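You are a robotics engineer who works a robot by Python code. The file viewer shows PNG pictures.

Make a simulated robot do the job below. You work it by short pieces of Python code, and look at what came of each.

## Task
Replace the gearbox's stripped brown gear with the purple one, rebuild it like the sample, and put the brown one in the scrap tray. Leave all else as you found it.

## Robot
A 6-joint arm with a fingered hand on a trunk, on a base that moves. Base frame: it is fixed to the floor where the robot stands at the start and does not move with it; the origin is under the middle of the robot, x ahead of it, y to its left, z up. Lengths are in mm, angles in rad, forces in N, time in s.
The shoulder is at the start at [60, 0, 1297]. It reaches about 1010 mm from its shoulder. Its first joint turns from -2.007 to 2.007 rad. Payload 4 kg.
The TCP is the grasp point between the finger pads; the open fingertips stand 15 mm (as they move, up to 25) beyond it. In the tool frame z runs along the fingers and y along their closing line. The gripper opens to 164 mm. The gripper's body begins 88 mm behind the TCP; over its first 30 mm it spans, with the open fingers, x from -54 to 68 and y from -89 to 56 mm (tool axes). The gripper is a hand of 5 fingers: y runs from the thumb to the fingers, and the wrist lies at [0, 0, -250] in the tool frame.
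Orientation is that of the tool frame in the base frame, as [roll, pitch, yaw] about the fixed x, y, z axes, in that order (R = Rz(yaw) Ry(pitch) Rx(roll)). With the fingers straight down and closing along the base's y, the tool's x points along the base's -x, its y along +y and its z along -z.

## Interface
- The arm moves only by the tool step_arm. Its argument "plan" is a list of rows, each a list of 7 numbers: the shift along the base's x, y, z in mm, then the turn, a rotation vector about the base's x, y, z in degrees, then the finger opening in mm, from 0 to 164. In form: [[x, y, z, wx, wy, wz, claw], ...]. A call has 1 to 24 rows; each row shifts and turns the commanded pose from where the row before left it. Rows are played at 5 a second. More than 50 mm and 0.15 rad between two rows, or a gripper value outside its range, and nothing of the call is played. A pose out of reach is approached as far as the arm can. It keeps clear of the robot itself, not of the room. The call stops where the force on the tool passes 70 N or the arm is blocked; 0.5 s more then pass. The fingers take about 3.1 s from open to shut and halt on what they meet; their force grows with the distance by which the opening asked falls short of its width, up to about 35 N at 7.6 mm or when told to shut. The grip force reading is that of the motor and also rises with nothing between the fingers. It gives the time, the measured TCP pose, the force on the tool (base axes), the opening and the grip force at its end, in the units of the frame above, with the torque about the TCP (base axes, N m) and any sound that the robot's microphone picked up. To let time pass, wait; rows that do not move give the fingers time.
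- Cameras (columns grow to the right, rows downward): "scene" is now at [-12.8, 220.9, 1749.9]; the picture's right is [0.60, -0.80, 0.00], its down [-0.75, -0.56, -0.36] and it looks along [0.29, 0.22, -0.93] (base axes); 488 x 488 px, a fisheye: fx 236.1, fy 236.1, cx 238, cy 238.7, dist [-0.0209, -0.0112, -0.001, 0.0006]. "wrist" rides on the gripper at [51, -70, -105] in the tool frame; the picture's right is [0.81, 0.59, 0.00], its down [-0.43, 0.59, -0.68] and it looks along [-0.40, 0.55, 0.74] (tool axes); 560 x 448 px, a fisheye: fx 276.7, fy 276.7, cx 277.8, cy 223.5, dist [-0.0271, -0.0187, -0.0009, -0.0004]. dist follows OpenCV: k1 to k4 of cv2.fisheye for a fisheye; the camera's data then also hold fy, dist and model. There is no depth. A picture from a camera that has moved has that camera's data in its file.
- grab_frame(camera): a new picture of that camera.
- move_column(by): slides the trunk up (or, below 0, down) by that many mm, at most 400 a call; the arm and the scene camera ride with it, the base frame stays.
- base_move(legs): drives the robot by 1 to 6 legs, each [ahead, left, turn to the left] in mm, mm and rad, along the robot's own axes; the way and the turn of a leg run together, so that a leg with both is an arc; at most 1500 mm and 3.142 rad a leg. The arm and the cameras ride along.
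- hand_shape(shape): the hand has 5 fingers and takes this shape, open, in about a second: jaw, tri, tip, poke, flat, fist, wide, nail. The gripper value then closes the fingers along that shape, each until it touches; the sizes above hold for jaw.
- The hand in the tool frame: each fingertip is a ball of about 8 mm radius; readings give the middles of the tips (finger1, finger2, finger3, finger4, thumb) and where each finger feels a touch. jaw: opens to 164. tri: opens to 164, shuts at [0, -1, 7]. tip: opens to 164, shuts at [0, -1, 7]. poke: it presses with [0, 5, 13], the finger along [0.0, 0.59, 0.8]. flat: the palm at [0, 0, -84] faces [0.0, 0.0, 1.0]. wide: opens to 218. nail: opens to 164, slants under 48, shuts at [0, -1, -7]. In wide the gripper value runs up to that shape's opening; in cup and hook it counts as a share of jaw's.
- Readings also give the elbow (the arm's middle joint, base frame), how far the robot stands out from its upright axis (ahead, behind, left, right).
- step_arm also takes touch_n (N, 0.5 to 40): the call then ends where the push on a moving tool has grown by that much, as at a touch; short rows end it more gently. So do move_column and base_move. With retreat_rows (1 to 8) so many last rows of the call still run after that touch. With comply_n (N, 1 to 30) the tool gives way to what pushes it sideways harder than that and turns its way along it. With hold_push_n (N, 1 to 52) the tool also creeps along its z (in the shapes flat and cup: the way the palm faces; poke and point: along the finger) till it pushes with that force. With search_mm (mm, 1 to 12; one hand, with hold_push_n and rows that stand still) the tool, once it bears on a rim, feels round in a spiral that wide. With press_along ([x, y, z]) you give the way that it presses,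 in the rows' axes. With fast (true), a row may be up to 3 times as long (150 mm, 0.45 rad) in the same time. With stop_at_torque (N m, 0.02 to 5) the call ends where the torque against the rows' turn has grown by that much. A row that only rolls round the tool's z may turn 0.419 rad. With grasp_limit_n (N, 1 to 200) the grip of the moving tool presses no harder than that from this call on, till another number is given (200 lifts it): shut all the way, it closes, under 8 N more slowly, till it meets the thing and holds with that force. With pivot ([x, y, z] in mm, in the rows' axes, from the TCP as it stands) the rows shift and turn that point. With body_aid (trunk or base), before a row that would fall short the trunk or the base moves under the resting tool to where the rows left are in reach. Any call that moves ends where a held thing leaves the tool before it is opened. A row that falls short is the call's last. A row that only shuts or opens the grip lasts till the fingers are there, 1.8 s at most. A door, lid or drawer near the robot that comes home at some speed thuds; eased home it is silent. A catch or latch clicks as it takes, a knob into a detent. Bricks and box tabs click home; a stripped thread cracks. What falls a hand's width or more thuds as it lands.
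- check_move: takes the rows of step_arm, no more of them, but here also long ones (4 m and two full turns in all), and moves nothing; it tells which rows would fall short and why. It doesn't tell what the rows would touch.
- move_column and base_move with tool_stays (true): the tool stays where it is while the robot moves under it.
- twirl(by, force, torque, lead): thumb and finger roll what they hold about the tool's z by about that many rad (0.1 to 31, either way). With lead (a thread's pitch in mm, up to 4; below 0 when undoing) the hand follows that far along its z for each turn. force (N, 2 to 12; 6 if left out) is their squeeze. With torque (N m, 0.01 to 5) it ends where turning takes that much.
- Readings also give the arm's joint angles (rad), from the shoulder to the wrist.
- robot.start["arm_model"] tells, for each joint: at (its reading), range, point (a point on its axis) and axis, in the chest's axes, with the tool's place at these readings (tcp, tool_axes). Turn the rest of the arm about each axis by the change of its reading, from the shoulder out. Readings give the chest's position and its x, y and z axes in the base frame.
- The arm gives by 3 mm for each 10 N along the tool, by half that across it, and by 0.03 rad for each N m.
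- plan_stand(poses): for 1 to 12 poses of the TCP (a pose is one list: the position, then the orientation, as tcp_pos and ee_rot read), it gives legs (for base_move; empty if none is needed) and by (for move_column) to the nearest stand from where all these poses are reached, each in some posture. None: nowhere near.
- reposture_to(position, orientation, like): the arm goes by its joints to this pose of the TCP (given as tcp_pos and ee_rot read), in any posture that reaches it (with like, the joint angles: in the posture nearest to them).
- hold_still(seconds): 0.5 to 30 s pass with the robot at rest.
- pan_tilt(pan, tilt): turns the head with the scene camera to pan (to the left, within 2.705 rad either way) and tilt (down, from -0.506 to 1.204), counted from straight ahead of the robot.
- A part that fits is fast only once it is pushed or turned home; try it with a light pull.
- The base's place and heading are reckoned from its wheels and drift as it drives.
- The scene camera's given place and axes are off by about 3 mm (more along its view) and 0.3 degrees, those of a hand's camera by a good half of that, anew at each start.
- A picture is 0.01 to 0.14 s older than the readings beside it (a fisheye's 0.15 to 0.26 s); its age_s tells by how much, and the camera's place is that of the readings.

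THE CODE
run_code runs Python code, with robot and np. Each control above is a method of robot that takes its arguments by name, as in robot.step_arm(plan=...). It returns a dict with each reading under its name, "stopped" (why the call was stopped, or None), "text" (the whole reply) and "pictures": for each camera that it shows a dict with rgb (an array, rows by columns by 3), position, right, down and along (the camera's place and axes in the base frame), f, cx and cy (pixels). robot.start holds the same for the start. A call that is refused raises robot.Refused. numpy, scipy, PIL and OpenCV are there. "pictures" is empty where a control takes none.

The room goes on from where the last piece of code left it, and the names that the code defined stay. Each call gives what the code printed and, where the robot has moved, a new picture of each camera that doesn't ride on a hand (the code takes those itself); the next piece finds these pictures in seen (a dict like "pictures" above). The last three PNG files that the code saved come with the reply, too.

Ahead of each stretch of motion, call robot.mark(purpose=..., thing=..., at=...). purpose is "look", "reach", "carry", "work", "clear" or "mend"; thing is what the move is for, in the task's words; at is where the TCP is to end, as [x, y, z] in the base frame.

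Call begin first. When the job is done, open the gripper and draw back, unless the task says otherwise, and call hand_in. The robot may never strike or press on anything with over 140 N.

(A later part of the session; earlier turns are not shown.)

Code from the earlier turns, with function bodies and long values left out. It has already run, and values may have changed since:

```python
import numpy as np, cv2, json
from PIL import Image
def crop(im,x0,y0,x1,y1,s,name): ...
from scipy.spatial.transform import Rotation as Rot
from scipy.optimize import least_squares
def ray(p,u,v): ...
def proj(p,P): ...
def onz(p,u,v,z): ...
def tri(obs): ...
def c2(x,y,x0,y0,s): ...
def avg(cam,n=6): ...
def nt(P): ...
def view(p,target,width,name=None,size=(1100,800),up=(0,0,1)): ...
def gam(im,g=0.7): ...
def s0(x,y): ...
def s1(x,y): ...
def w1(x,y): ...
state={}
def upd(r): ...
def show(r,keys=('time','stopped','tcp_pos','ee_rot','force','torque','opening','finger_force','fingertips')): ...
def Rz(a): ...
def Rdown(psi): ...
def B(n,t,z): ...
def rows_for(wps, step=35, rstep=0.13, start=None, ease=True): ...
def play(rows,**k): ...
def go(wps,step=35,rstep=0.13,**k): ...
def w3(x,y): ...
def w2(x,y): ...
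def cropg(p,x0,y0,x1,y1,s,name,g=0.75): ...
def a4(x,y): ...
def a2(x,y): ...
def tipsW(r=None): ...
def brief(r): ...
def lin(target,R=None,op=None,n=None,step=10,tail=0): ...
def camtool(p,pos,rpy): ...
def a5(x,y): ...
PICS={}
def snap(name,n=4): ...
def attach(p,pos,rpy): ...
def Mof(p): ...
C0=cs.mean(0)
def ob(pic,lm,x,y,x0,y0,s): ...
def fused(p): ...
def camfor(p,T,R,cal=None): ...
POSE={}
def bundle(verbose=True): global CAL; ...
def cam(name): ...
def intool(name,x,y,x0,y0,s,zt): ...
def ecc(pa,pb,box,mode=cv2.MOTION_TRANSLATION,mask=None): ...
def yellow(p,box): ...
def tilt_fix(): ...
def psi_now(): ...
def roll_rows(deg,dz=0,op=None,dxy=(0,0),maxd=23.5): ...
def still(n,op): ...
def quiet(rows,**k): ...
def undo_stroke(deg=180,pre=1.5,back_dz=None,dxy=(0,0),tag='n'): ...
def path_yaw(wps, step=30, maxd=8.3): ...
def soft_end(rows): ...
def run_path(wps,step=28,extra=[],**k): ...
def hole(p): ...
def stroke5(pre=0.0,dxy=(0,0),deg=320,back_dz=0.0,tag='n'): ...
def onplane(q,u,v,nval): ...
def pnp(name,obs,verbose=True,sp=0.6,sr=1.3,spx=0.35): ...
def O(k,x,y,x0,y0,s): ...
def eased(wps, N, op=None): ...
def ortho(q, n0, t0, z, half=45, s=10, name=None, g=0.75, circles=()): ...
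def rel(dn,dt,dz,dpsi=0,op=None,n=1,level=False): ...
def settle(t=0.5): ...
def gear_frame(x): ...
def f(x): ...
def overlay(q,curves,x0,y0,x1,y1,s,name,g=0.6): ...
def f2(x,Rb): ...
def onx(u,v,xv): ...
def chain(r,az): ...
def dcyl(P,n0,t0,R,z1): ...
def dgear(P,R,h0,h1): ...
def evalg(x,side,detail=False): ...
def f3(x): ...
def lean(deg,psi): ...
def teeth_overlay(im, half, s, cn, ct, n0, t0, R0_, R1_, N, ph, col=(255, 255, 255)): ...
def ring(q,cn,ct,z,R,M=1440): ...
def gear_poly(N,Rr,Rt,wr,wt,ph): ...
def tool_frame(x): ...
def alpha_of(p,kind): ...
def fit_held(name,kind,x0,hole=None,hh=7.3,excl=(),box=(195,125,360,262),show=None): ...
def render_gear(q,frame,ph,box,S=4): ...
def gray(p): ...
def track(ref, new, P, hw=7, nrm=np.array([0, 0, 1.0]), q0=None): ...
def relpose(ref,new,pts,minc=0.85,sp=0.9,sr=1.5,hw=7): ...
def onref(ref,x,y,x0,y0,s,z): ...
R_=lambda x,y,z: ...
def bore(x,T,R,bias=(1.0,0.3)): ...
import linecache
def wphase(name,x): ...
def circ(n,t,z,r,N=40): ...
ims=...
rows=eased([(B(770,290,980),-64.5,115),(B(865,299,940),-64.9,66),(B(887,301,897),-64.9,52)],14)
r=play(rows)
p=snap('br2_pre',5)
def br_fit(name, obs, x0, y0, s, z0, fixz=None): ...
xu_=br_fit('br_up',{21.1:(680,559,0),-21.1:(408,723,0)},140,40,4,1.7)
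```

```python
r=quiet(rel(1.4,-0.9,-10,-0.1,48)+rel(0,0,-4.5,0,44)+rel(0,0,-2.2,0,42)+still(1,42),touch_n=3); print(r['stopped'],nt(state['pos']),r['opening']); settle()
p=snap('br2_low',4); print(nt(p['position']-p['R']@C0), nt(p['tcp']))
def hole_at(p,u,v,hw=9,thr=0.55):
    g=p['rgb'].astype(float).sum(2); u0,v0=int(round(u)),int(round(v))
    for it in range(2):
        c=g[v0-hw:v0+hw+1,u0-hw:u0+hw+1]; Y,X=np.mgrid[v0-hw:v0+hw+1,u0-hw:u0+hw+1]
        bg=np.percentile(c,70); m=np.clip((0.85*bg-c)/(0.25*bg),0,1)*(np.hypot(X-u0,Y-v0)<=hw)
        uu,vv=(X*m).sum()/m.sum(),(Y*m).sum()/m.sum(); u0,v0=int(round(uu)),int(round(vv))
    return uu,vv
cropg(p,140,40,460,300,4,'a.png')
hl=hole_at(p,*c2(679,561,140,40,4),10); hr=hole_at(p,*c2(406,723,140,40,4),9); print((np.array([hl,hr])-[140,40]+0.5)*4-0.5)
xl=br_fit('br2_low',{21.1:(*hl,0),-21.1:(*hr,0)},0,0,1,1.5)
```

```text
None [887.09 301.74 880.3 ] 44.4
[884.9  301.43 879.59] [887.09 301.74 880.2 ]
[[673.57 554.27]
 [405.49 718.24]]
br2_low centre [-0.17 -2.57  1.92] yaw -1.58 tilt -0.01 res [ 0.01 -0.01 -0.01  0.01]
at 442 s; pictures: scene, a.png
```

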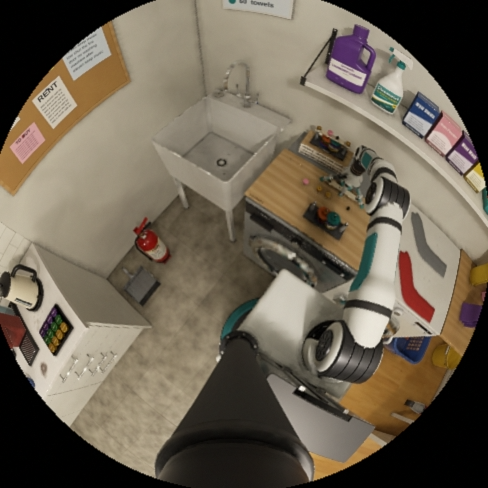

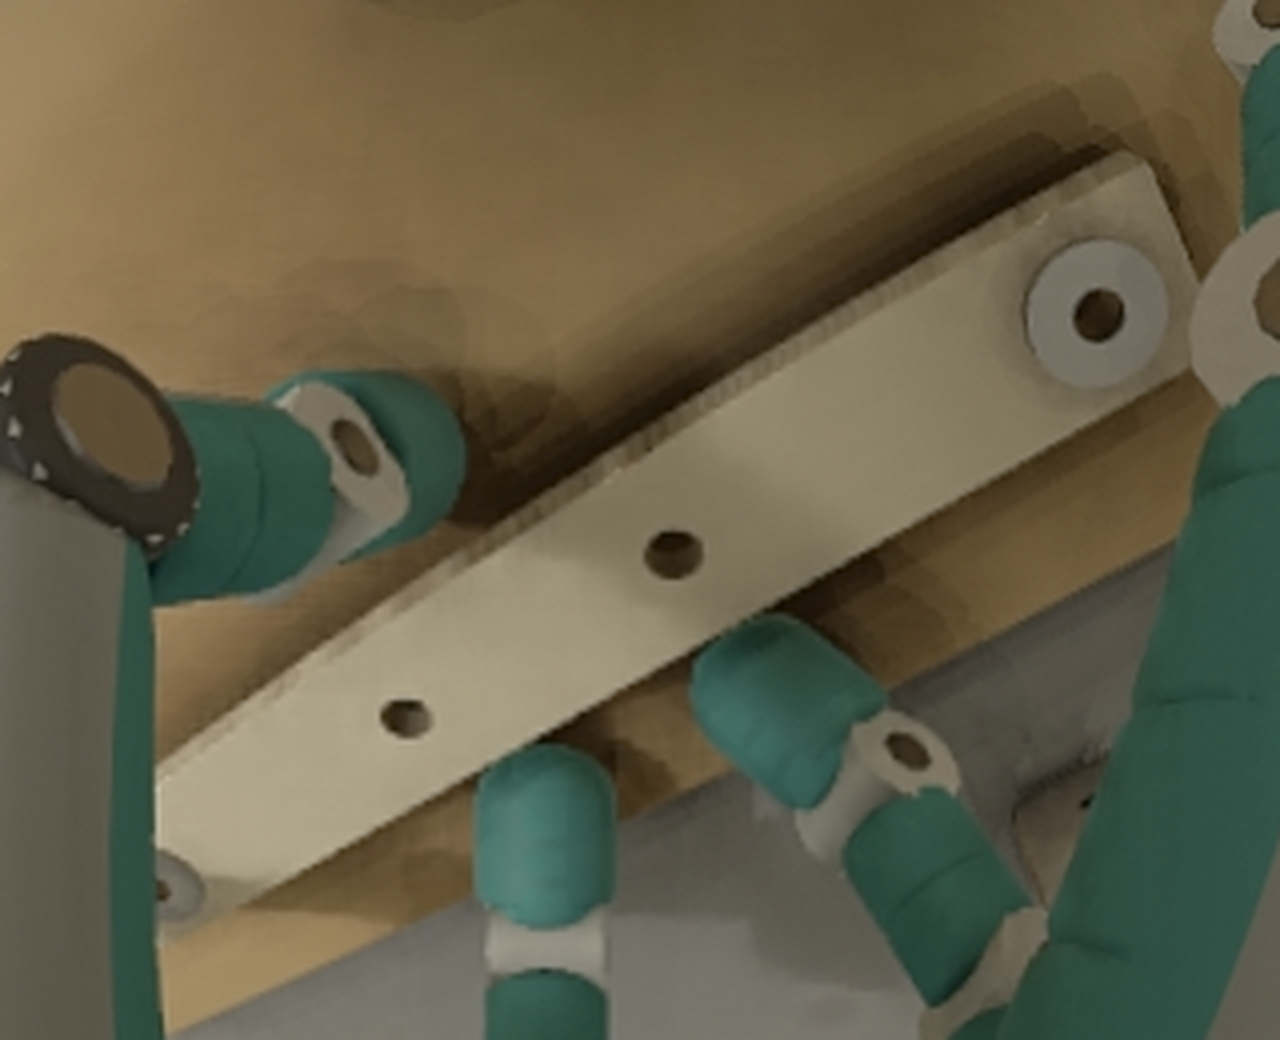

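```python
r=play([[0,0,-0.7,0,0,0,39],[0,0,0,0,0,0,35],[0,0,0,0,0,0,31]]+still(4,12),grasp_limit_n=14); settle()
p=snap('br2_grip',4)
hl=hole_at(p,*c2(679,561,140,40,4),10); hr=hole_at(p,*c2(406,723,140,40,4),9); print((np.array([hl,hr])-[140,40]+0.5)*4-0.5)
xl=br_fit('br2_grip',{21.1:(*hl,0),-21.1:(*hr,0)},0,0,1,1.5)
cropg(p,140,40,460,300,4,'a.png')
```

```text
time: 444.6 | tcp_pos: [674.2, 649.1, 879.5] | ee_rot: [-3.136, 0.001, 2.0] | force: [-0.3, -1.2, -0.6] | mean force: [-0.03, 0.03, 0.04] | torque: [-0.01, 0.04, 0.05] | opening: 24.6 | finger_force: 14.0 | fingertips: [[100.0, -31.8, 0.2], [11.0, 16.5, 6.4], [-10.8, 15.6, 6.8], [-99.9, -33.5, 0.2], [0.3, -20.5, 5.9]] | touch: [-, [10.3, 9.5, 6.3], [-11.3, 11.0, 5.9], -, [-0.4, -14.9, 5.8]]
   nt [886.17 300.95 879.5 ] dR [-0.19  0.27 -0.41]
[[677.08 557.16]
 [404.88 721.04]]
br2_grip centre [ 0.26 -2.85  0.73] yaw -1.20 tilt 0.01 res [-0.01  0.01  0.01 -0.01]
at 445 s; pictures: scene, a.png
```

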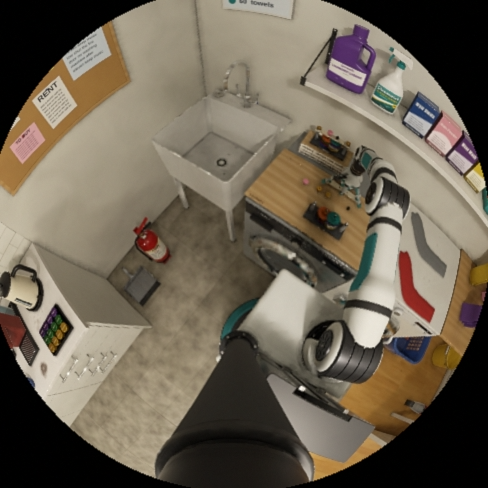

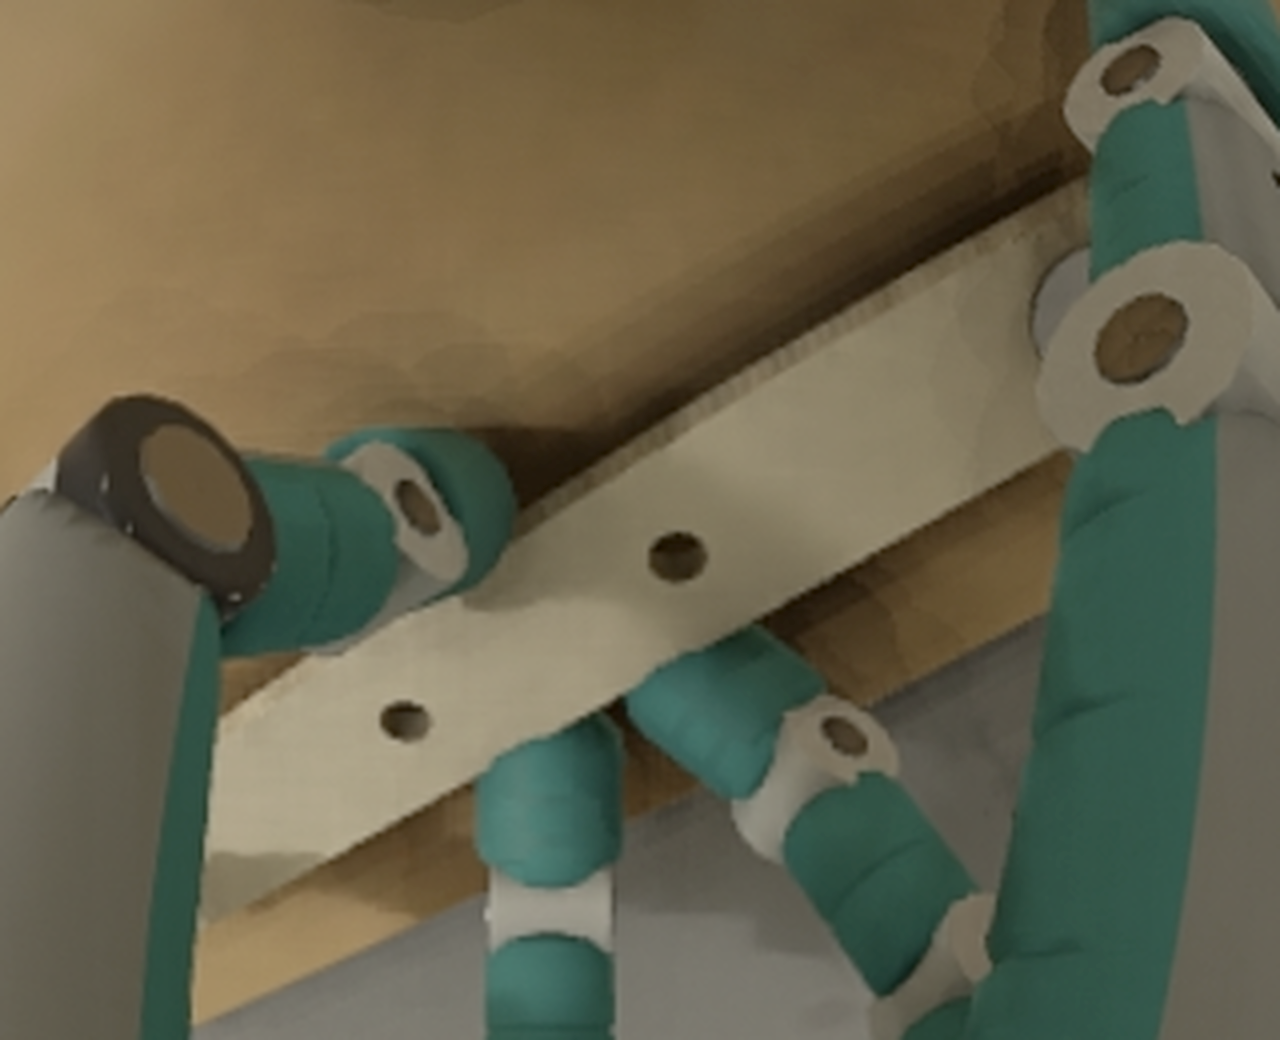

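```python
r=quiet([[0,0,0,0,0,0,26],[0,0,0,0,0,0,31],[0,0,0,0,0,0,34]]+rel(-0.3,0,1.5,0,34)); print(r['opening'],r['fingertips'])
r=play([[0,0,0,0,0,0,31]]+still(4,12),grasp_limit_n=14); settle()
p=snap('br2_grip2',4)
hl=hole_at(p,*c2(679,561,140,40,4),10); hr=hole_at(p,*c2(406,723,140,40,4),9); print((np.array([hl,hr])-[140,40]+0.5)*4-0.5)
xl=br_fit('br2_grip2',{21.1:(*hl,0),-21.1:(*hr,0)},0,0,1,1.5)
cropg(p,140,40,460,300,4,'a.png')
```

```text
33.7 [[110.2, -35.8, -8.8], [14.0, 20.0, 6.7], [-14.4, 19.9, 6.6], [-112.1, -37.1, -9.9], [-0.3, -24.7, 7.1]]
time: 448.9 | tcp_pos: [674.9, 648.7, 880.7] | ee_rot: [-3.136, 0.001, 2.0] | force: [0.0, -0.4, -0.8] | mean force: [0.02, 0.24, 0.08] | torque: [0.02, 0.02, 0.02] | opening: 27.7 | finger_force: 14.1 | fingertips: [[90.8, -29.4, 4.1], [10.5, 15.7, 6.3], [-11.0, 16.5, 4.8], [-95.0, -31.2, 4.0], [0.1, -21.6, 5.8]] | touch: [-, [11.5, 9.7, 5.6], [-10.7, 11.4, 5.3], -, [0.3, -15.9, 5.8]]
   nt [886.64 300.29 880.7 ] dR [-0.19  0.27 -0.41]
[[677.12 550.12]
 [406.62 715.65]]
br2_grip2 centre [ 0.62 -3.15  1.38] yaw -1.55 tilt 0.00 res [-0.  0.  0. -0.]
at 449 s; pictures: scene, a.png
```

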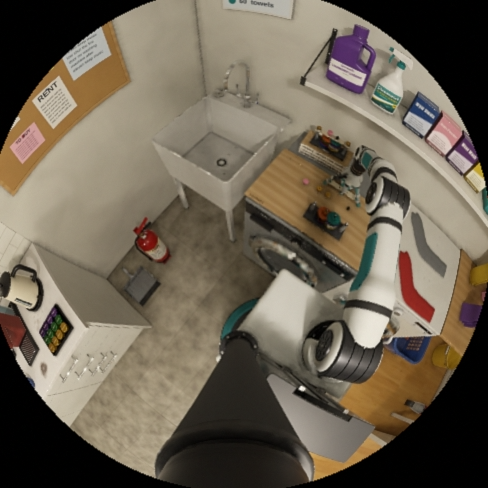

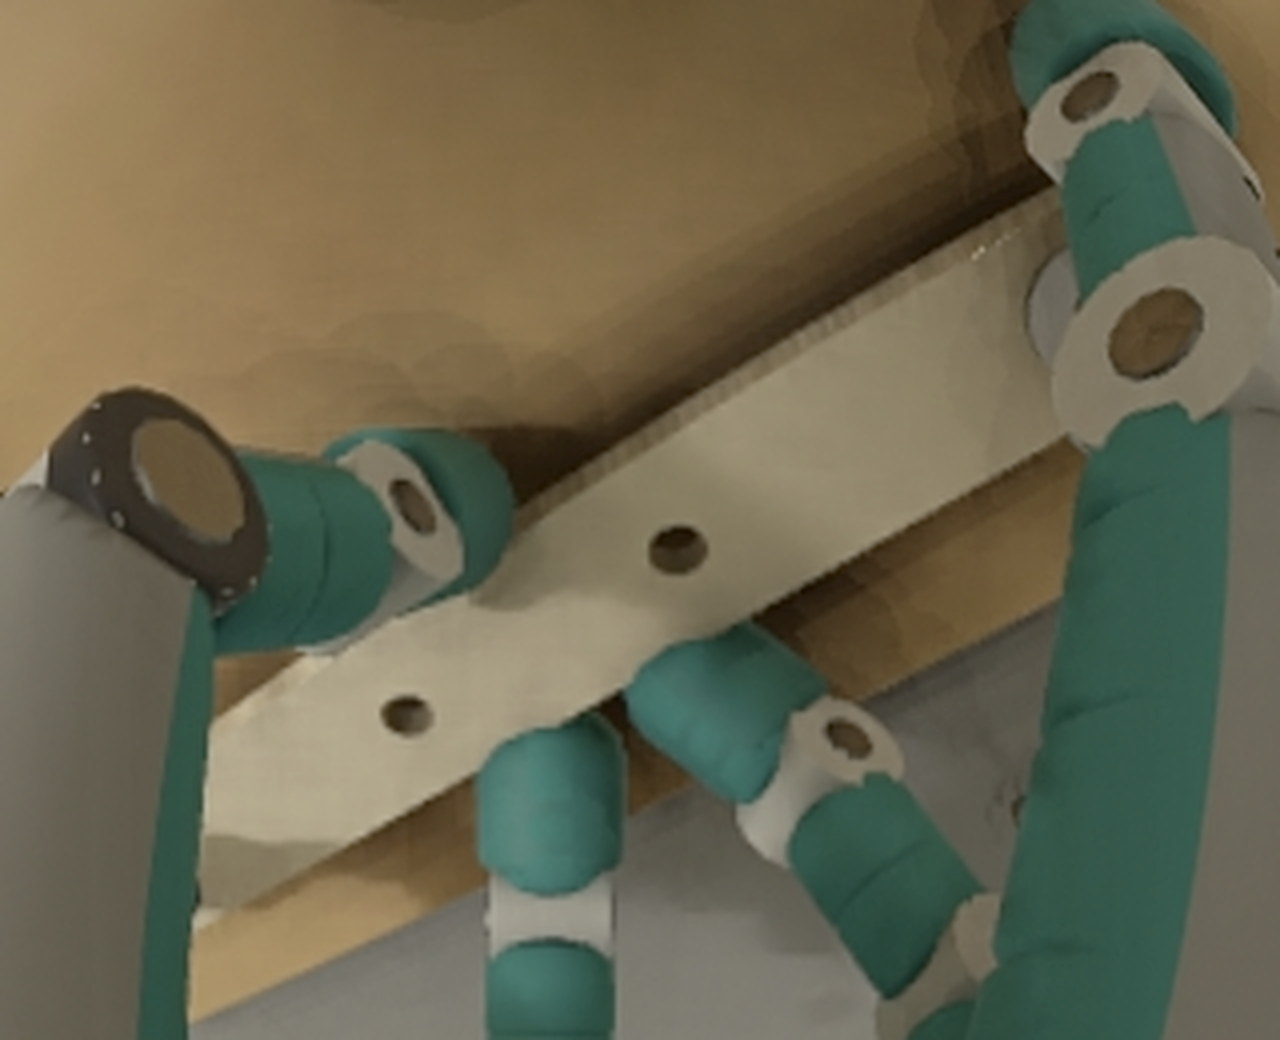

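```python
robot.mark(purpose="carry",thing="gearbox's bridge and washers",at=[round(float(x)) for x in B(684,300.5,946.5)])
c=nt(state['pos']); ps=psi_now()
rows=eased([(B(c[0],c[1],c[2]+12),ps,12),(B(865,300.5,927),ps,12),(B(770,300.5,979),ps,12),(B(694,300.5,982),ps,12),(B(684,300.6,971),ps,12)],19)
w=tilt_fix()
for r_ in rows: r_[3]+=w[0]*0.5/len(rows); r_[4]+=w[1]*0.5/len(rows)
r=play(rows); settle()
p=snap('br2_hover',6); print(nt(p['position']-p['R']@C0), nt(p['tcp']), psi_now())
cropg(p,140,40,460,300,4,'a.png'); cropg(PICS['br_grip2'],140,40,460,300,4,'b.png')
```

```text
time: 453.9 | tcp_pos: [490.7, 562.4, 971.4] | ee_rot: [-3.136, 0.001, 2.0] | force: [1.4, -0.3, -0.3] | torque: [0.0, -0.01, -0.02] | opening: 26.9 | finger_force: 13.4 | fingertips: [[89.0, -29.2, 5.2], [12.6, 15.0, 5.9], [-10.7, 15.5, 5.1], [-95.0, -31.2, 4.0], [0.1, -21.6, 5.8]] | touch: [-, [12.8, 10.1, 6.4], [-11.1, 9.9, 6.3], -, [1.0, -15.6, 6.0]]
   nt [683.22 300.48 971.4 ] dR [-0.19  0.27 -0.41]
[683.03 302.32 971.69] [683.31 300.43 971.5 ] -65.40876141256982
at 454 s; pictures: scene, a.png, b.png
```

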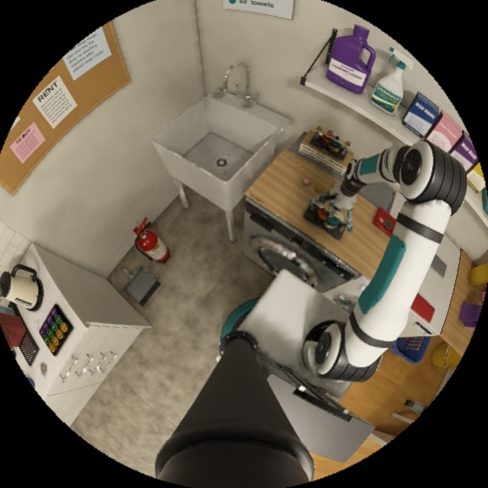

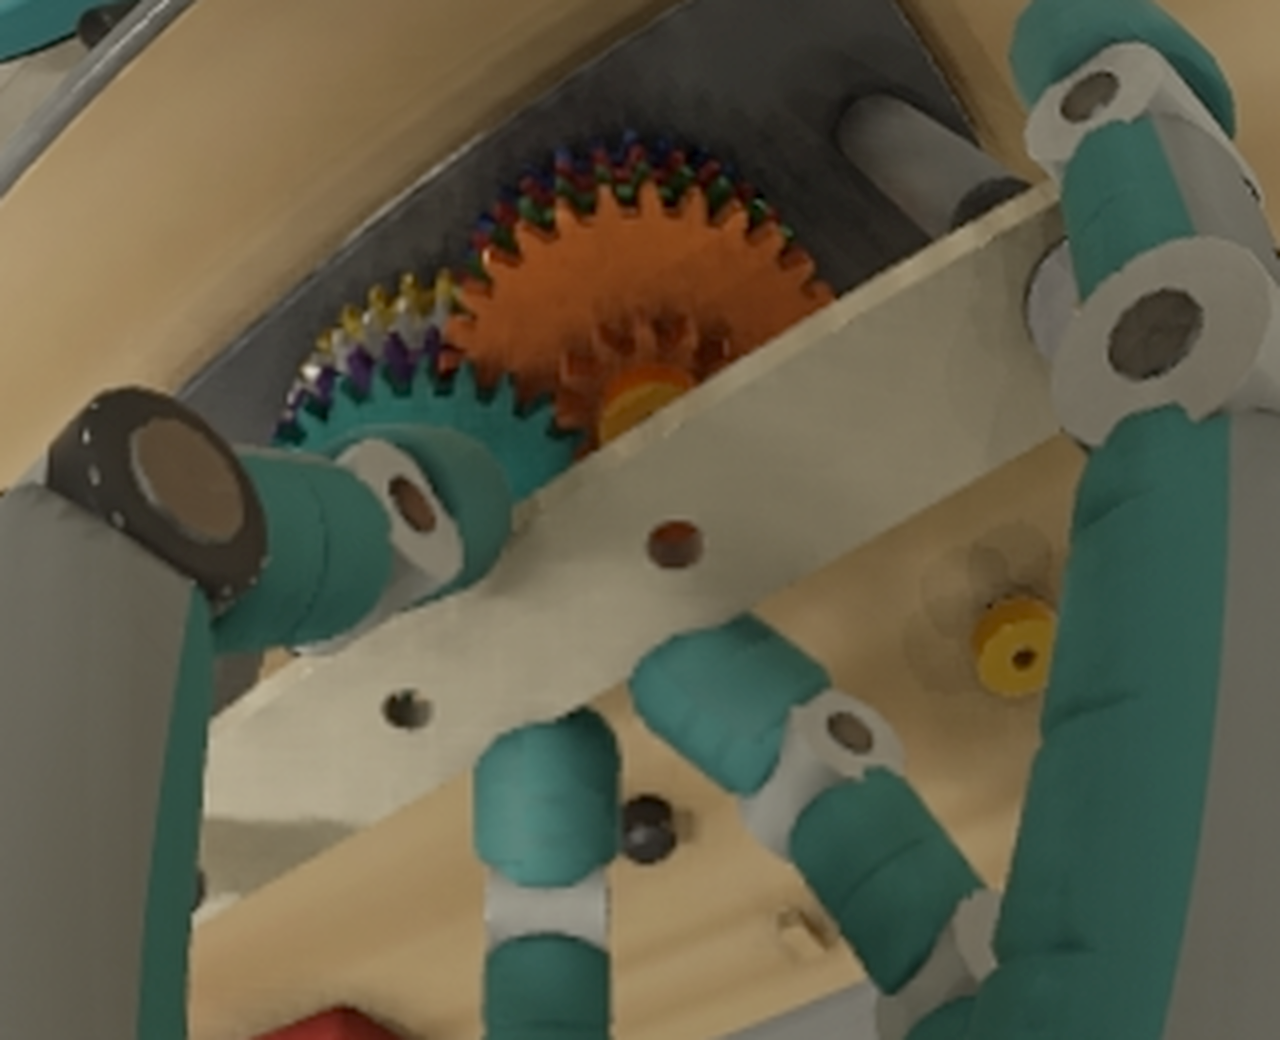

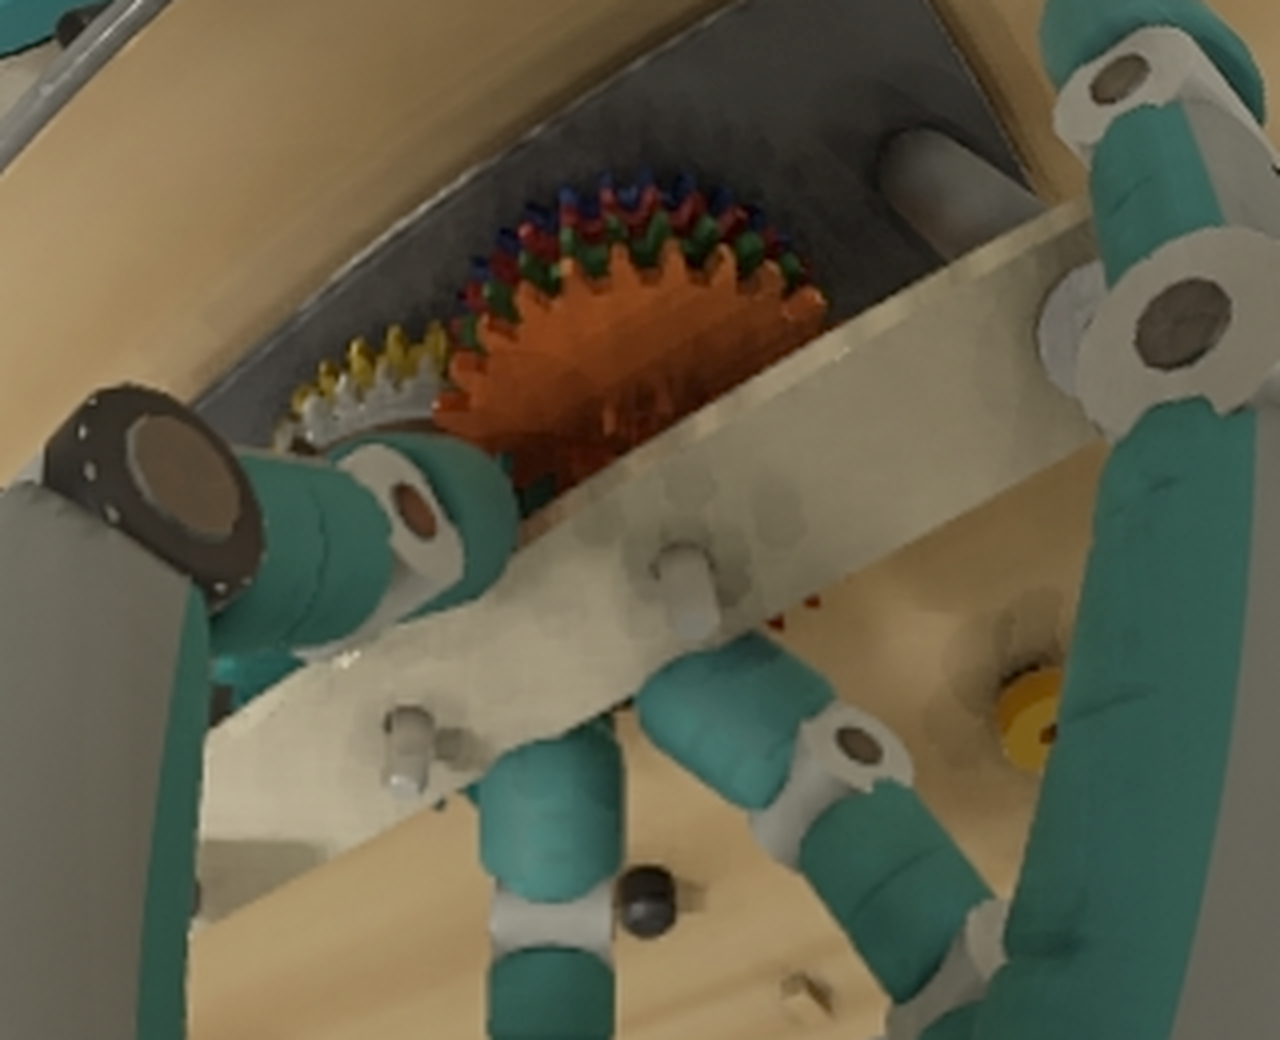

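```python
for nm,fn in (('br2_hover','a.png'),('br_grip2','b.png')):
    Image.fromarray(cv2.resize(gam(PICS[nm]['rgb'],0.75),None,fx=2,fy=2,interpolation=cv2.INTER_LANCZOS4)).save(fn)
print('br_grip2' in POSE,'br_up' in POSE)
```

```text
False False
at 454 s; pictures: a.png, b.png
```

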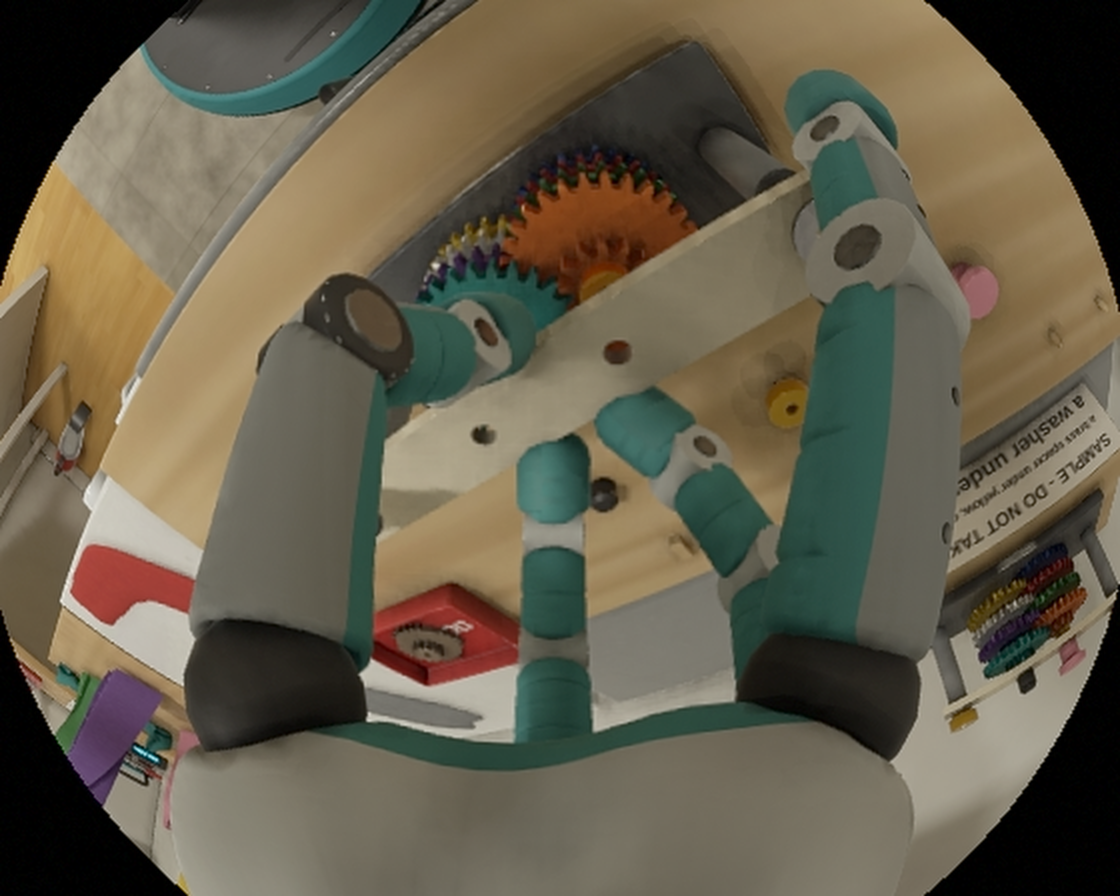

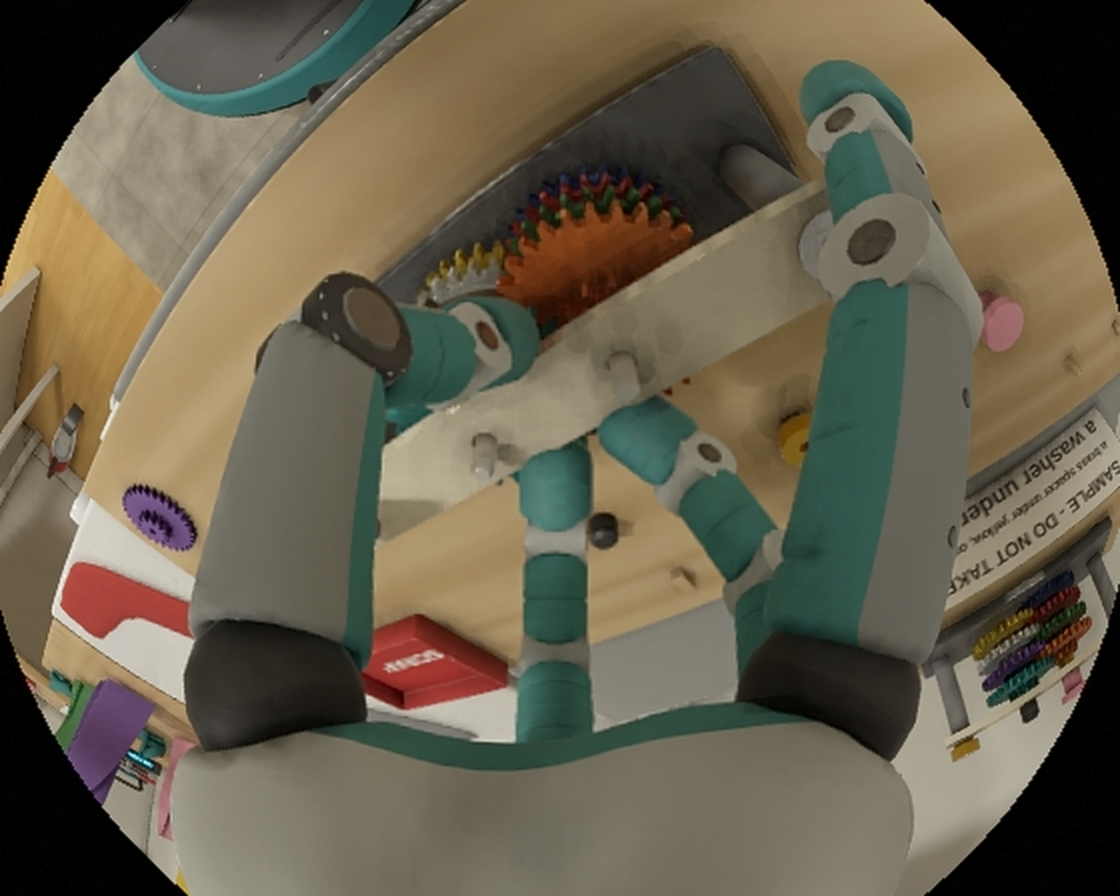

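```python
def relbundle(ref,new,feats,sp=1.0,sr=3.0,minc=0.8,hw=7,verbose=True):
    # feats: (u,v in ref, z guess, sigma of z)
    qa=cam(ref); T0,R0_=fused(PICS[new]); F=[]
    for (u,v,z,sz) in feats:
        P=onz(qa,u,v,z); d=P-qa['position']; nr=np.array([0,0,1.]) if sz<5 else -d/np.linalg.norm(d)
        uv,c_=track(ref,new,P,hw,nr)
        if c_>minc: F.append((u,v,z,sz,uv))
        elif verbose: print('  weak',u,v,round(c_,2))
    def f(x):
        q=camfor(PICS[new],T0+x[:3],Rot.from_rotvec(x[3:6]/1000).as_matrix()@R0_)
        return np.concatenate([x[:3]/sp,x[3:6]/sr,x[6:]]+[(proj(q,onz(qa,u,v,z+sz*x[6+i]))-uv)/0.2 for i,(u,v,z,sz,uv) in enumerate(F)])
    s_=least_squares(f,np.zeros(6+len(F)),loss='soft_l1',f_scale=1.5); x=s_.x
    C=np.linalg.inv(s_.jac.T@s_.jac)
    POSE[new]=(T0+x[:3],Rot.from_rotvec(x[3:6]/1000).as_matrix()@R0_)
    if verbose: print(new,'tcp',nt(POSE[new][0]),'corr',x[:6],'sd',np.sqrt(np.diag(C))[:6],'res',(f(x)[6+len(F):]*0.2).round(1))
    return POSE[new]
def br_world(name,x):
    T,R=POSE[name] if name in POSE else fused(PICS[name])
    ex=np.array([np.cos(x[3]),np.sin(x[3]),x[4]]); e=nt(R@ex)
    return nt(T+R@x[:3]), np.degrees(np.arctan2(-e[0],e[1])), np.degrees(e[2])
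FE=[(u/2,v/2,z,sz) for u,v,z,sz in [(712,52,871,1),(728,156,872,1),(465,258,888,2),(600,180,885,3),(603,530,873,1.5),(683,577,867,1.5),(1003,323,881,1),(1070,362,866,2),(1000,520,880,15),(1075,490,880,15),(1030,710,1010,30),(965,748,1010,30),(260,76,300,60),(318,94,400,150),(65,440,400,200),(52,372,400,200),(75,568,858,4),(100,632,858,4),(92,497,860,3),(145,760,860,60),(595,130,871,1),(420,243,871,1)]]
POSE.pop('br_grip2',None)
xs_=br_fit('br_grip2',{21.1:(681,566,0),-21.1:(409,726,0)},140,40,4,1.2); print('seated',br_world('br_grip2',xs_))
relbundle('br_grip2','br_up',FE); print('br_up',br_world('br_up',xu_))
relbundle('br_grip2','br2_hover',FE)
xh=br_fit('br2_hover',{21.1:(675,545,0),-21.1:(407,710,0)},140,40,4,1.8); print('now',br_world('br2_hover',xh))
cropg(PICS['br_grip2'],220,150,340,250,9,'a.png'); cropg(PICS['br2_hover'],220,150,340,250,9,'b.png')
```

```text
br_grip2 centre [-0.11 -1.48  1.07] yaw -0.76 tilt 0.00 res [-0.  0.  0. -0.]
seated (array([680.1 , 302.12, 944.79]), np.float64(0.8186804804113685), np.float64(0.011523279695957385))
  weak 232.5 129.0 0.8
  weak 300.0 90.0 0.76
  weak 501.5 161.5 0.46
br_up tcp [681.72 302.05 969.82] corr [-0.91  0.46 -0.08  0.18  1.05  1.68] sd [0.14 0.14 0.27 0.67 1.07 0.36] res [-0.1  0.   0.6  0.2 -0.1 -0.1 -0.2 -0.  -0.2 -0.3  0.  -0.  -0.   0.   0.1 -0.   0.1 -0.   0.1  0.2 -0.1 -1.7  0.3  0.1  0.2  0.   0.1 -0.1 -0.1  0.1 -0.1
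 -0.2 -0.1  0.   0.4 -0.1 -1.   1. ]
br_up (array([679.28, 302.47, 969.17]), np.float64(1.3731678360525739), np.float64(0.04296775526252891))
  weak 232.5 129.0 0.79
  weak 300.0 90.0 0.6
  weak 341.5 288.5 0.61
  weak 501.5 161.5 0.71
br2_hover tcp [682.97 302.13 970.55] corr [-0.53  0.64 -1.07  0.39 -0.74  0.46] sd [0.16 0.15 0.28 0.64 1.02 0.4 ] res [-0.1  0.2  0.6 -0.1 -0.1  0.1 -0.1 -0.1 -0.1  0.1 -0.   0.   0.  -0.   0.  -0.   0.1  0.  -0.2 -1.   0.2  0.   0.1  0.   0.1 -0.  -0.2  0.1 -0.3 -0.   0.4
  0.  -0.6  0.5  1.8 -1.5]
br2_hover centre [ 0.48 -3.13  2.62] yaw -1.63 tilt -0.02 res [ 0.01 -0.01 -0.01  0.02]
now (array([679.83, 302.64, 967.95]), np.float64(1.1010476978931316), np.float64(-0.0861548367786032))
at 454 s; pictures: a.png, b.png
```

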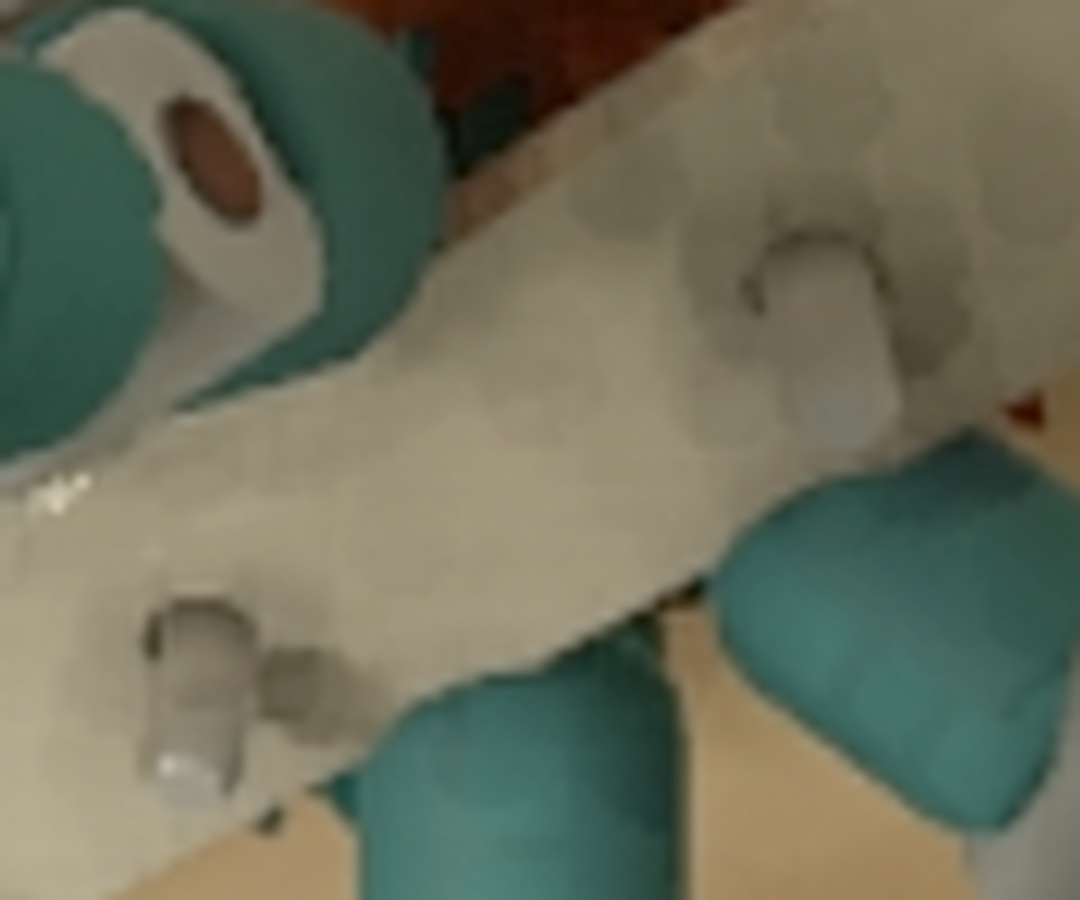

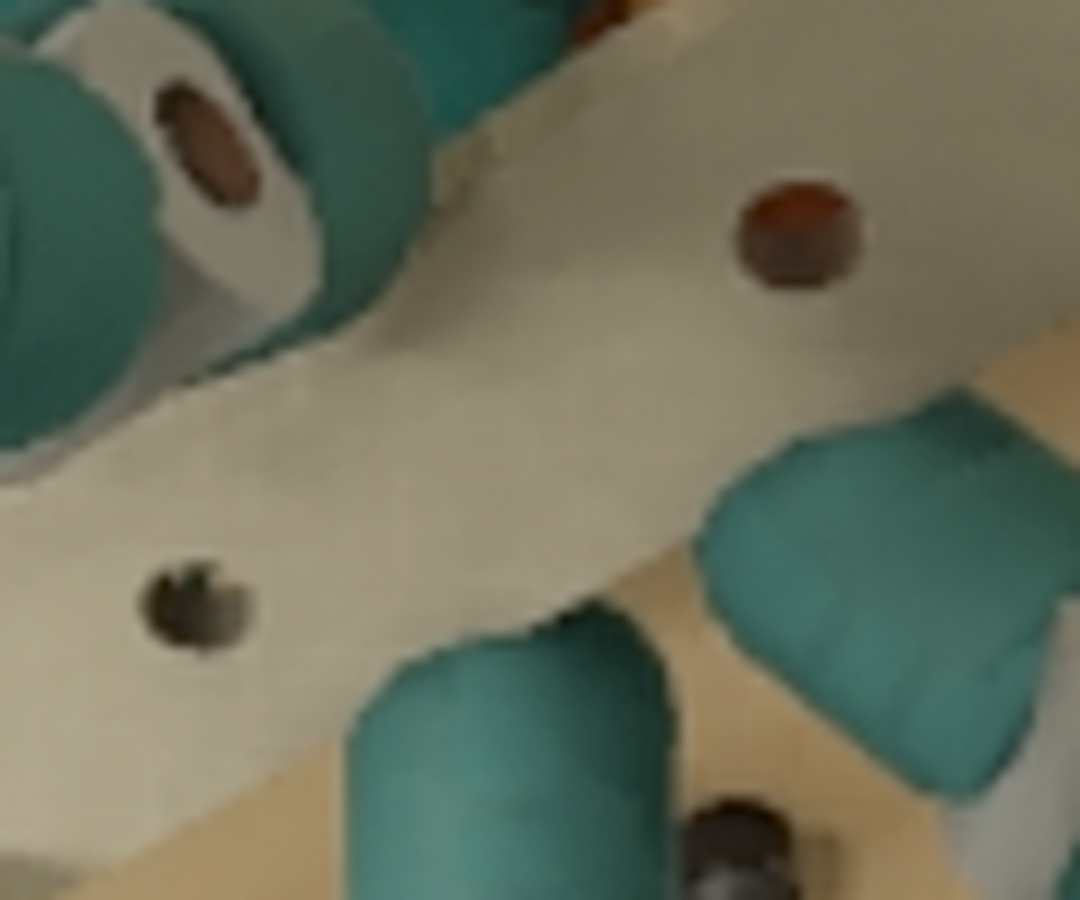

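```python
from scipy.ndimage import map_coordinates
def br_edges(name,x,ds_far,ds_near):
    # lateral offsets (mm) of the far top edge and near bottom edge from the model, in the tool frame
    p=PICS[name]; q=camfor(p,np.zeros(3),np.eye(3)); G=p['rgb'].astype(float)
    ex=np.array([np.cos(x[3]),np.sin(x[3]),x[4]]); ey=np.array([-np.sin(x[3]),np.cos(x[3]),0]); out=[]
    o=np.linspace(-3,3,61)
    for side,ds,h in ((1,ds_far,0),(-1,ds_near,6)):
        for d in ds:
            prof=0
            for dd in np.linspace(-2,2,5):
                P=x[:3]+ex*(d+dd)+ey*(13*side+o[:,None])+[0,0,h]; m=proj(q,P)
                c=np.stack([map_coordinates(G[...,k],[m[:,1],m[:,0]],order=3) for k in range(3)],1)
                prof=prof+(c[:,2]/c[:,0] if side==1 else c[:,1])
            g=np.abs(np.gradient(prof)); i=g.argmax(); sl=slice(max(0,i-6),i+7)
            out.append((side,d,(o[sl]*g[sl]**2).sum()/(g[sl]**2).sum()))
    return np.array(out)
xs_=br_fit('br_grip2',{21.1:(815,286,0),-21.1:(201,643,0)},220,150,9,1.2); print('seated',br_world('br_grip2',xs_))
xh=br_fit('br2_hover',{21.1:(800,236,0),-21.1:(196,607,0)},220,150,9,2.2); print('now',br_world('br2_hover',xh))
for nm,x_ in (('br_grip2',xs_),('br_up',xu_),('br2_hover',xh)):
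    E=br_edges(nm,x_,[-70,-60,-52,-28,42,50,58,66],[20,30,40,50,60,70]); print(nm,E[:,2].round(2))
    f=E[E[:,0]==1]; pf=np.polyfit(f[:,1],f[:,2],1); print('  far edge slope %.2f deg, offset %.2f'%(np.degrees(pf[0]),pf[1]),' -> world yaw %.2f'%(br_world(nm,x_)[1]-np.degrees(pf[0])))
```

```text
br_grip2 centre [-0.11 -1.37  1.16] yaw -0.45 tilt 0.00 res [-0.  0.  0. -0.]
seated (array([680.21, 302.12, 944.7 ]), np.float64(0.5120528118251088), np.float64(0.01326634941927604))
br2_hover centre [ 0.53 -3.19  2.61] yaw -1.55 tilt -0.01 res [ 0.01 -0.01 -0.01  0.01]
now (array([679.78, 302.69, 967.95]), np.float64(1.0217442936018792), np.float64(-0.09409600386026329))
br_grip2 [-0.86 -0.91 -0.59  0.41 -0.3  -0.38 -0.45 -0.42 -0.31 -0.34 -0.44 -0.59 -0.58 -0.65]
  far edge slope 0.12 deg, offset -0.44  -> world yaw 0.39
br_up [-0.58 -0.93 -0.8   0.28 -0.03  0.04 -0.01 -0.11  0.23  0.24  0.14  0.22  0.05  0.1 ]
  far edge slope 0.30 deg, offset -0.27  -> world yaw 1.07
br2_hover [-0.2  -0.89 -0.95  0.27  0.18  0.21  0.1   0.08  0.07  0.07  0.01 -0.04 -0.   -0.03]
  far edge slope 0.33 deg, offset -0.16  -> world yaw 0.69
at 454 s; pictures: none, as the robot has not moved
```

```python
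rows=rel(0.3,-0.45,-1.5,dpsi=-0.3,op=12)+rel(0,0,-12,op=12,n=10)+rel(0,0,-8,op=12,n=4)+rel(0,0,-5,op=12,n=5)
r=play(rows,touch_n=3.5); settle()
p=snap('br2_in',4); print(nt(state['pos']),nt(fused(p)[0]),nt(np.array(state['r']['mean force'])))
cropg(p,140,40,460,300,4,'a.png')
```

```text
time: 459.1 | tcp_pos: [491.2, 561.4, 948.7] | ee_rot: [-3.136, 0.001, 2.0] | force: [1.8, 0.7, 1.5] | torque: [0.01, -0.02, 0.01] | opening: 26.8 | finger_force: 13.7 | fingertips: [[89.0, -29.2, 5.2], [12.6, 15.0, 5.9], [-12.3, 16.5, 5.5], [-95.0, -31.2, 4.0], [0.1, -21.6, 5.8]] | touch: [-, [11.8, 9.9, 6.1], [-12.0, 10.0, 6.5], -, [0.0, -15.5, 5.7]] | stopped in row 20: the force on the tool changed by as much as was asked; the commanded pose now lies on the row's line, as far along as the tool got
   nt [683.25 299.36 948.7 ] dR [-0.19  0.27 -0.41]
[683.21 299.27 948.7 ] [682.66 300.07 948.04] [0.95 0.13 0.98]
at 460 s; pictures: scene, a.png
```

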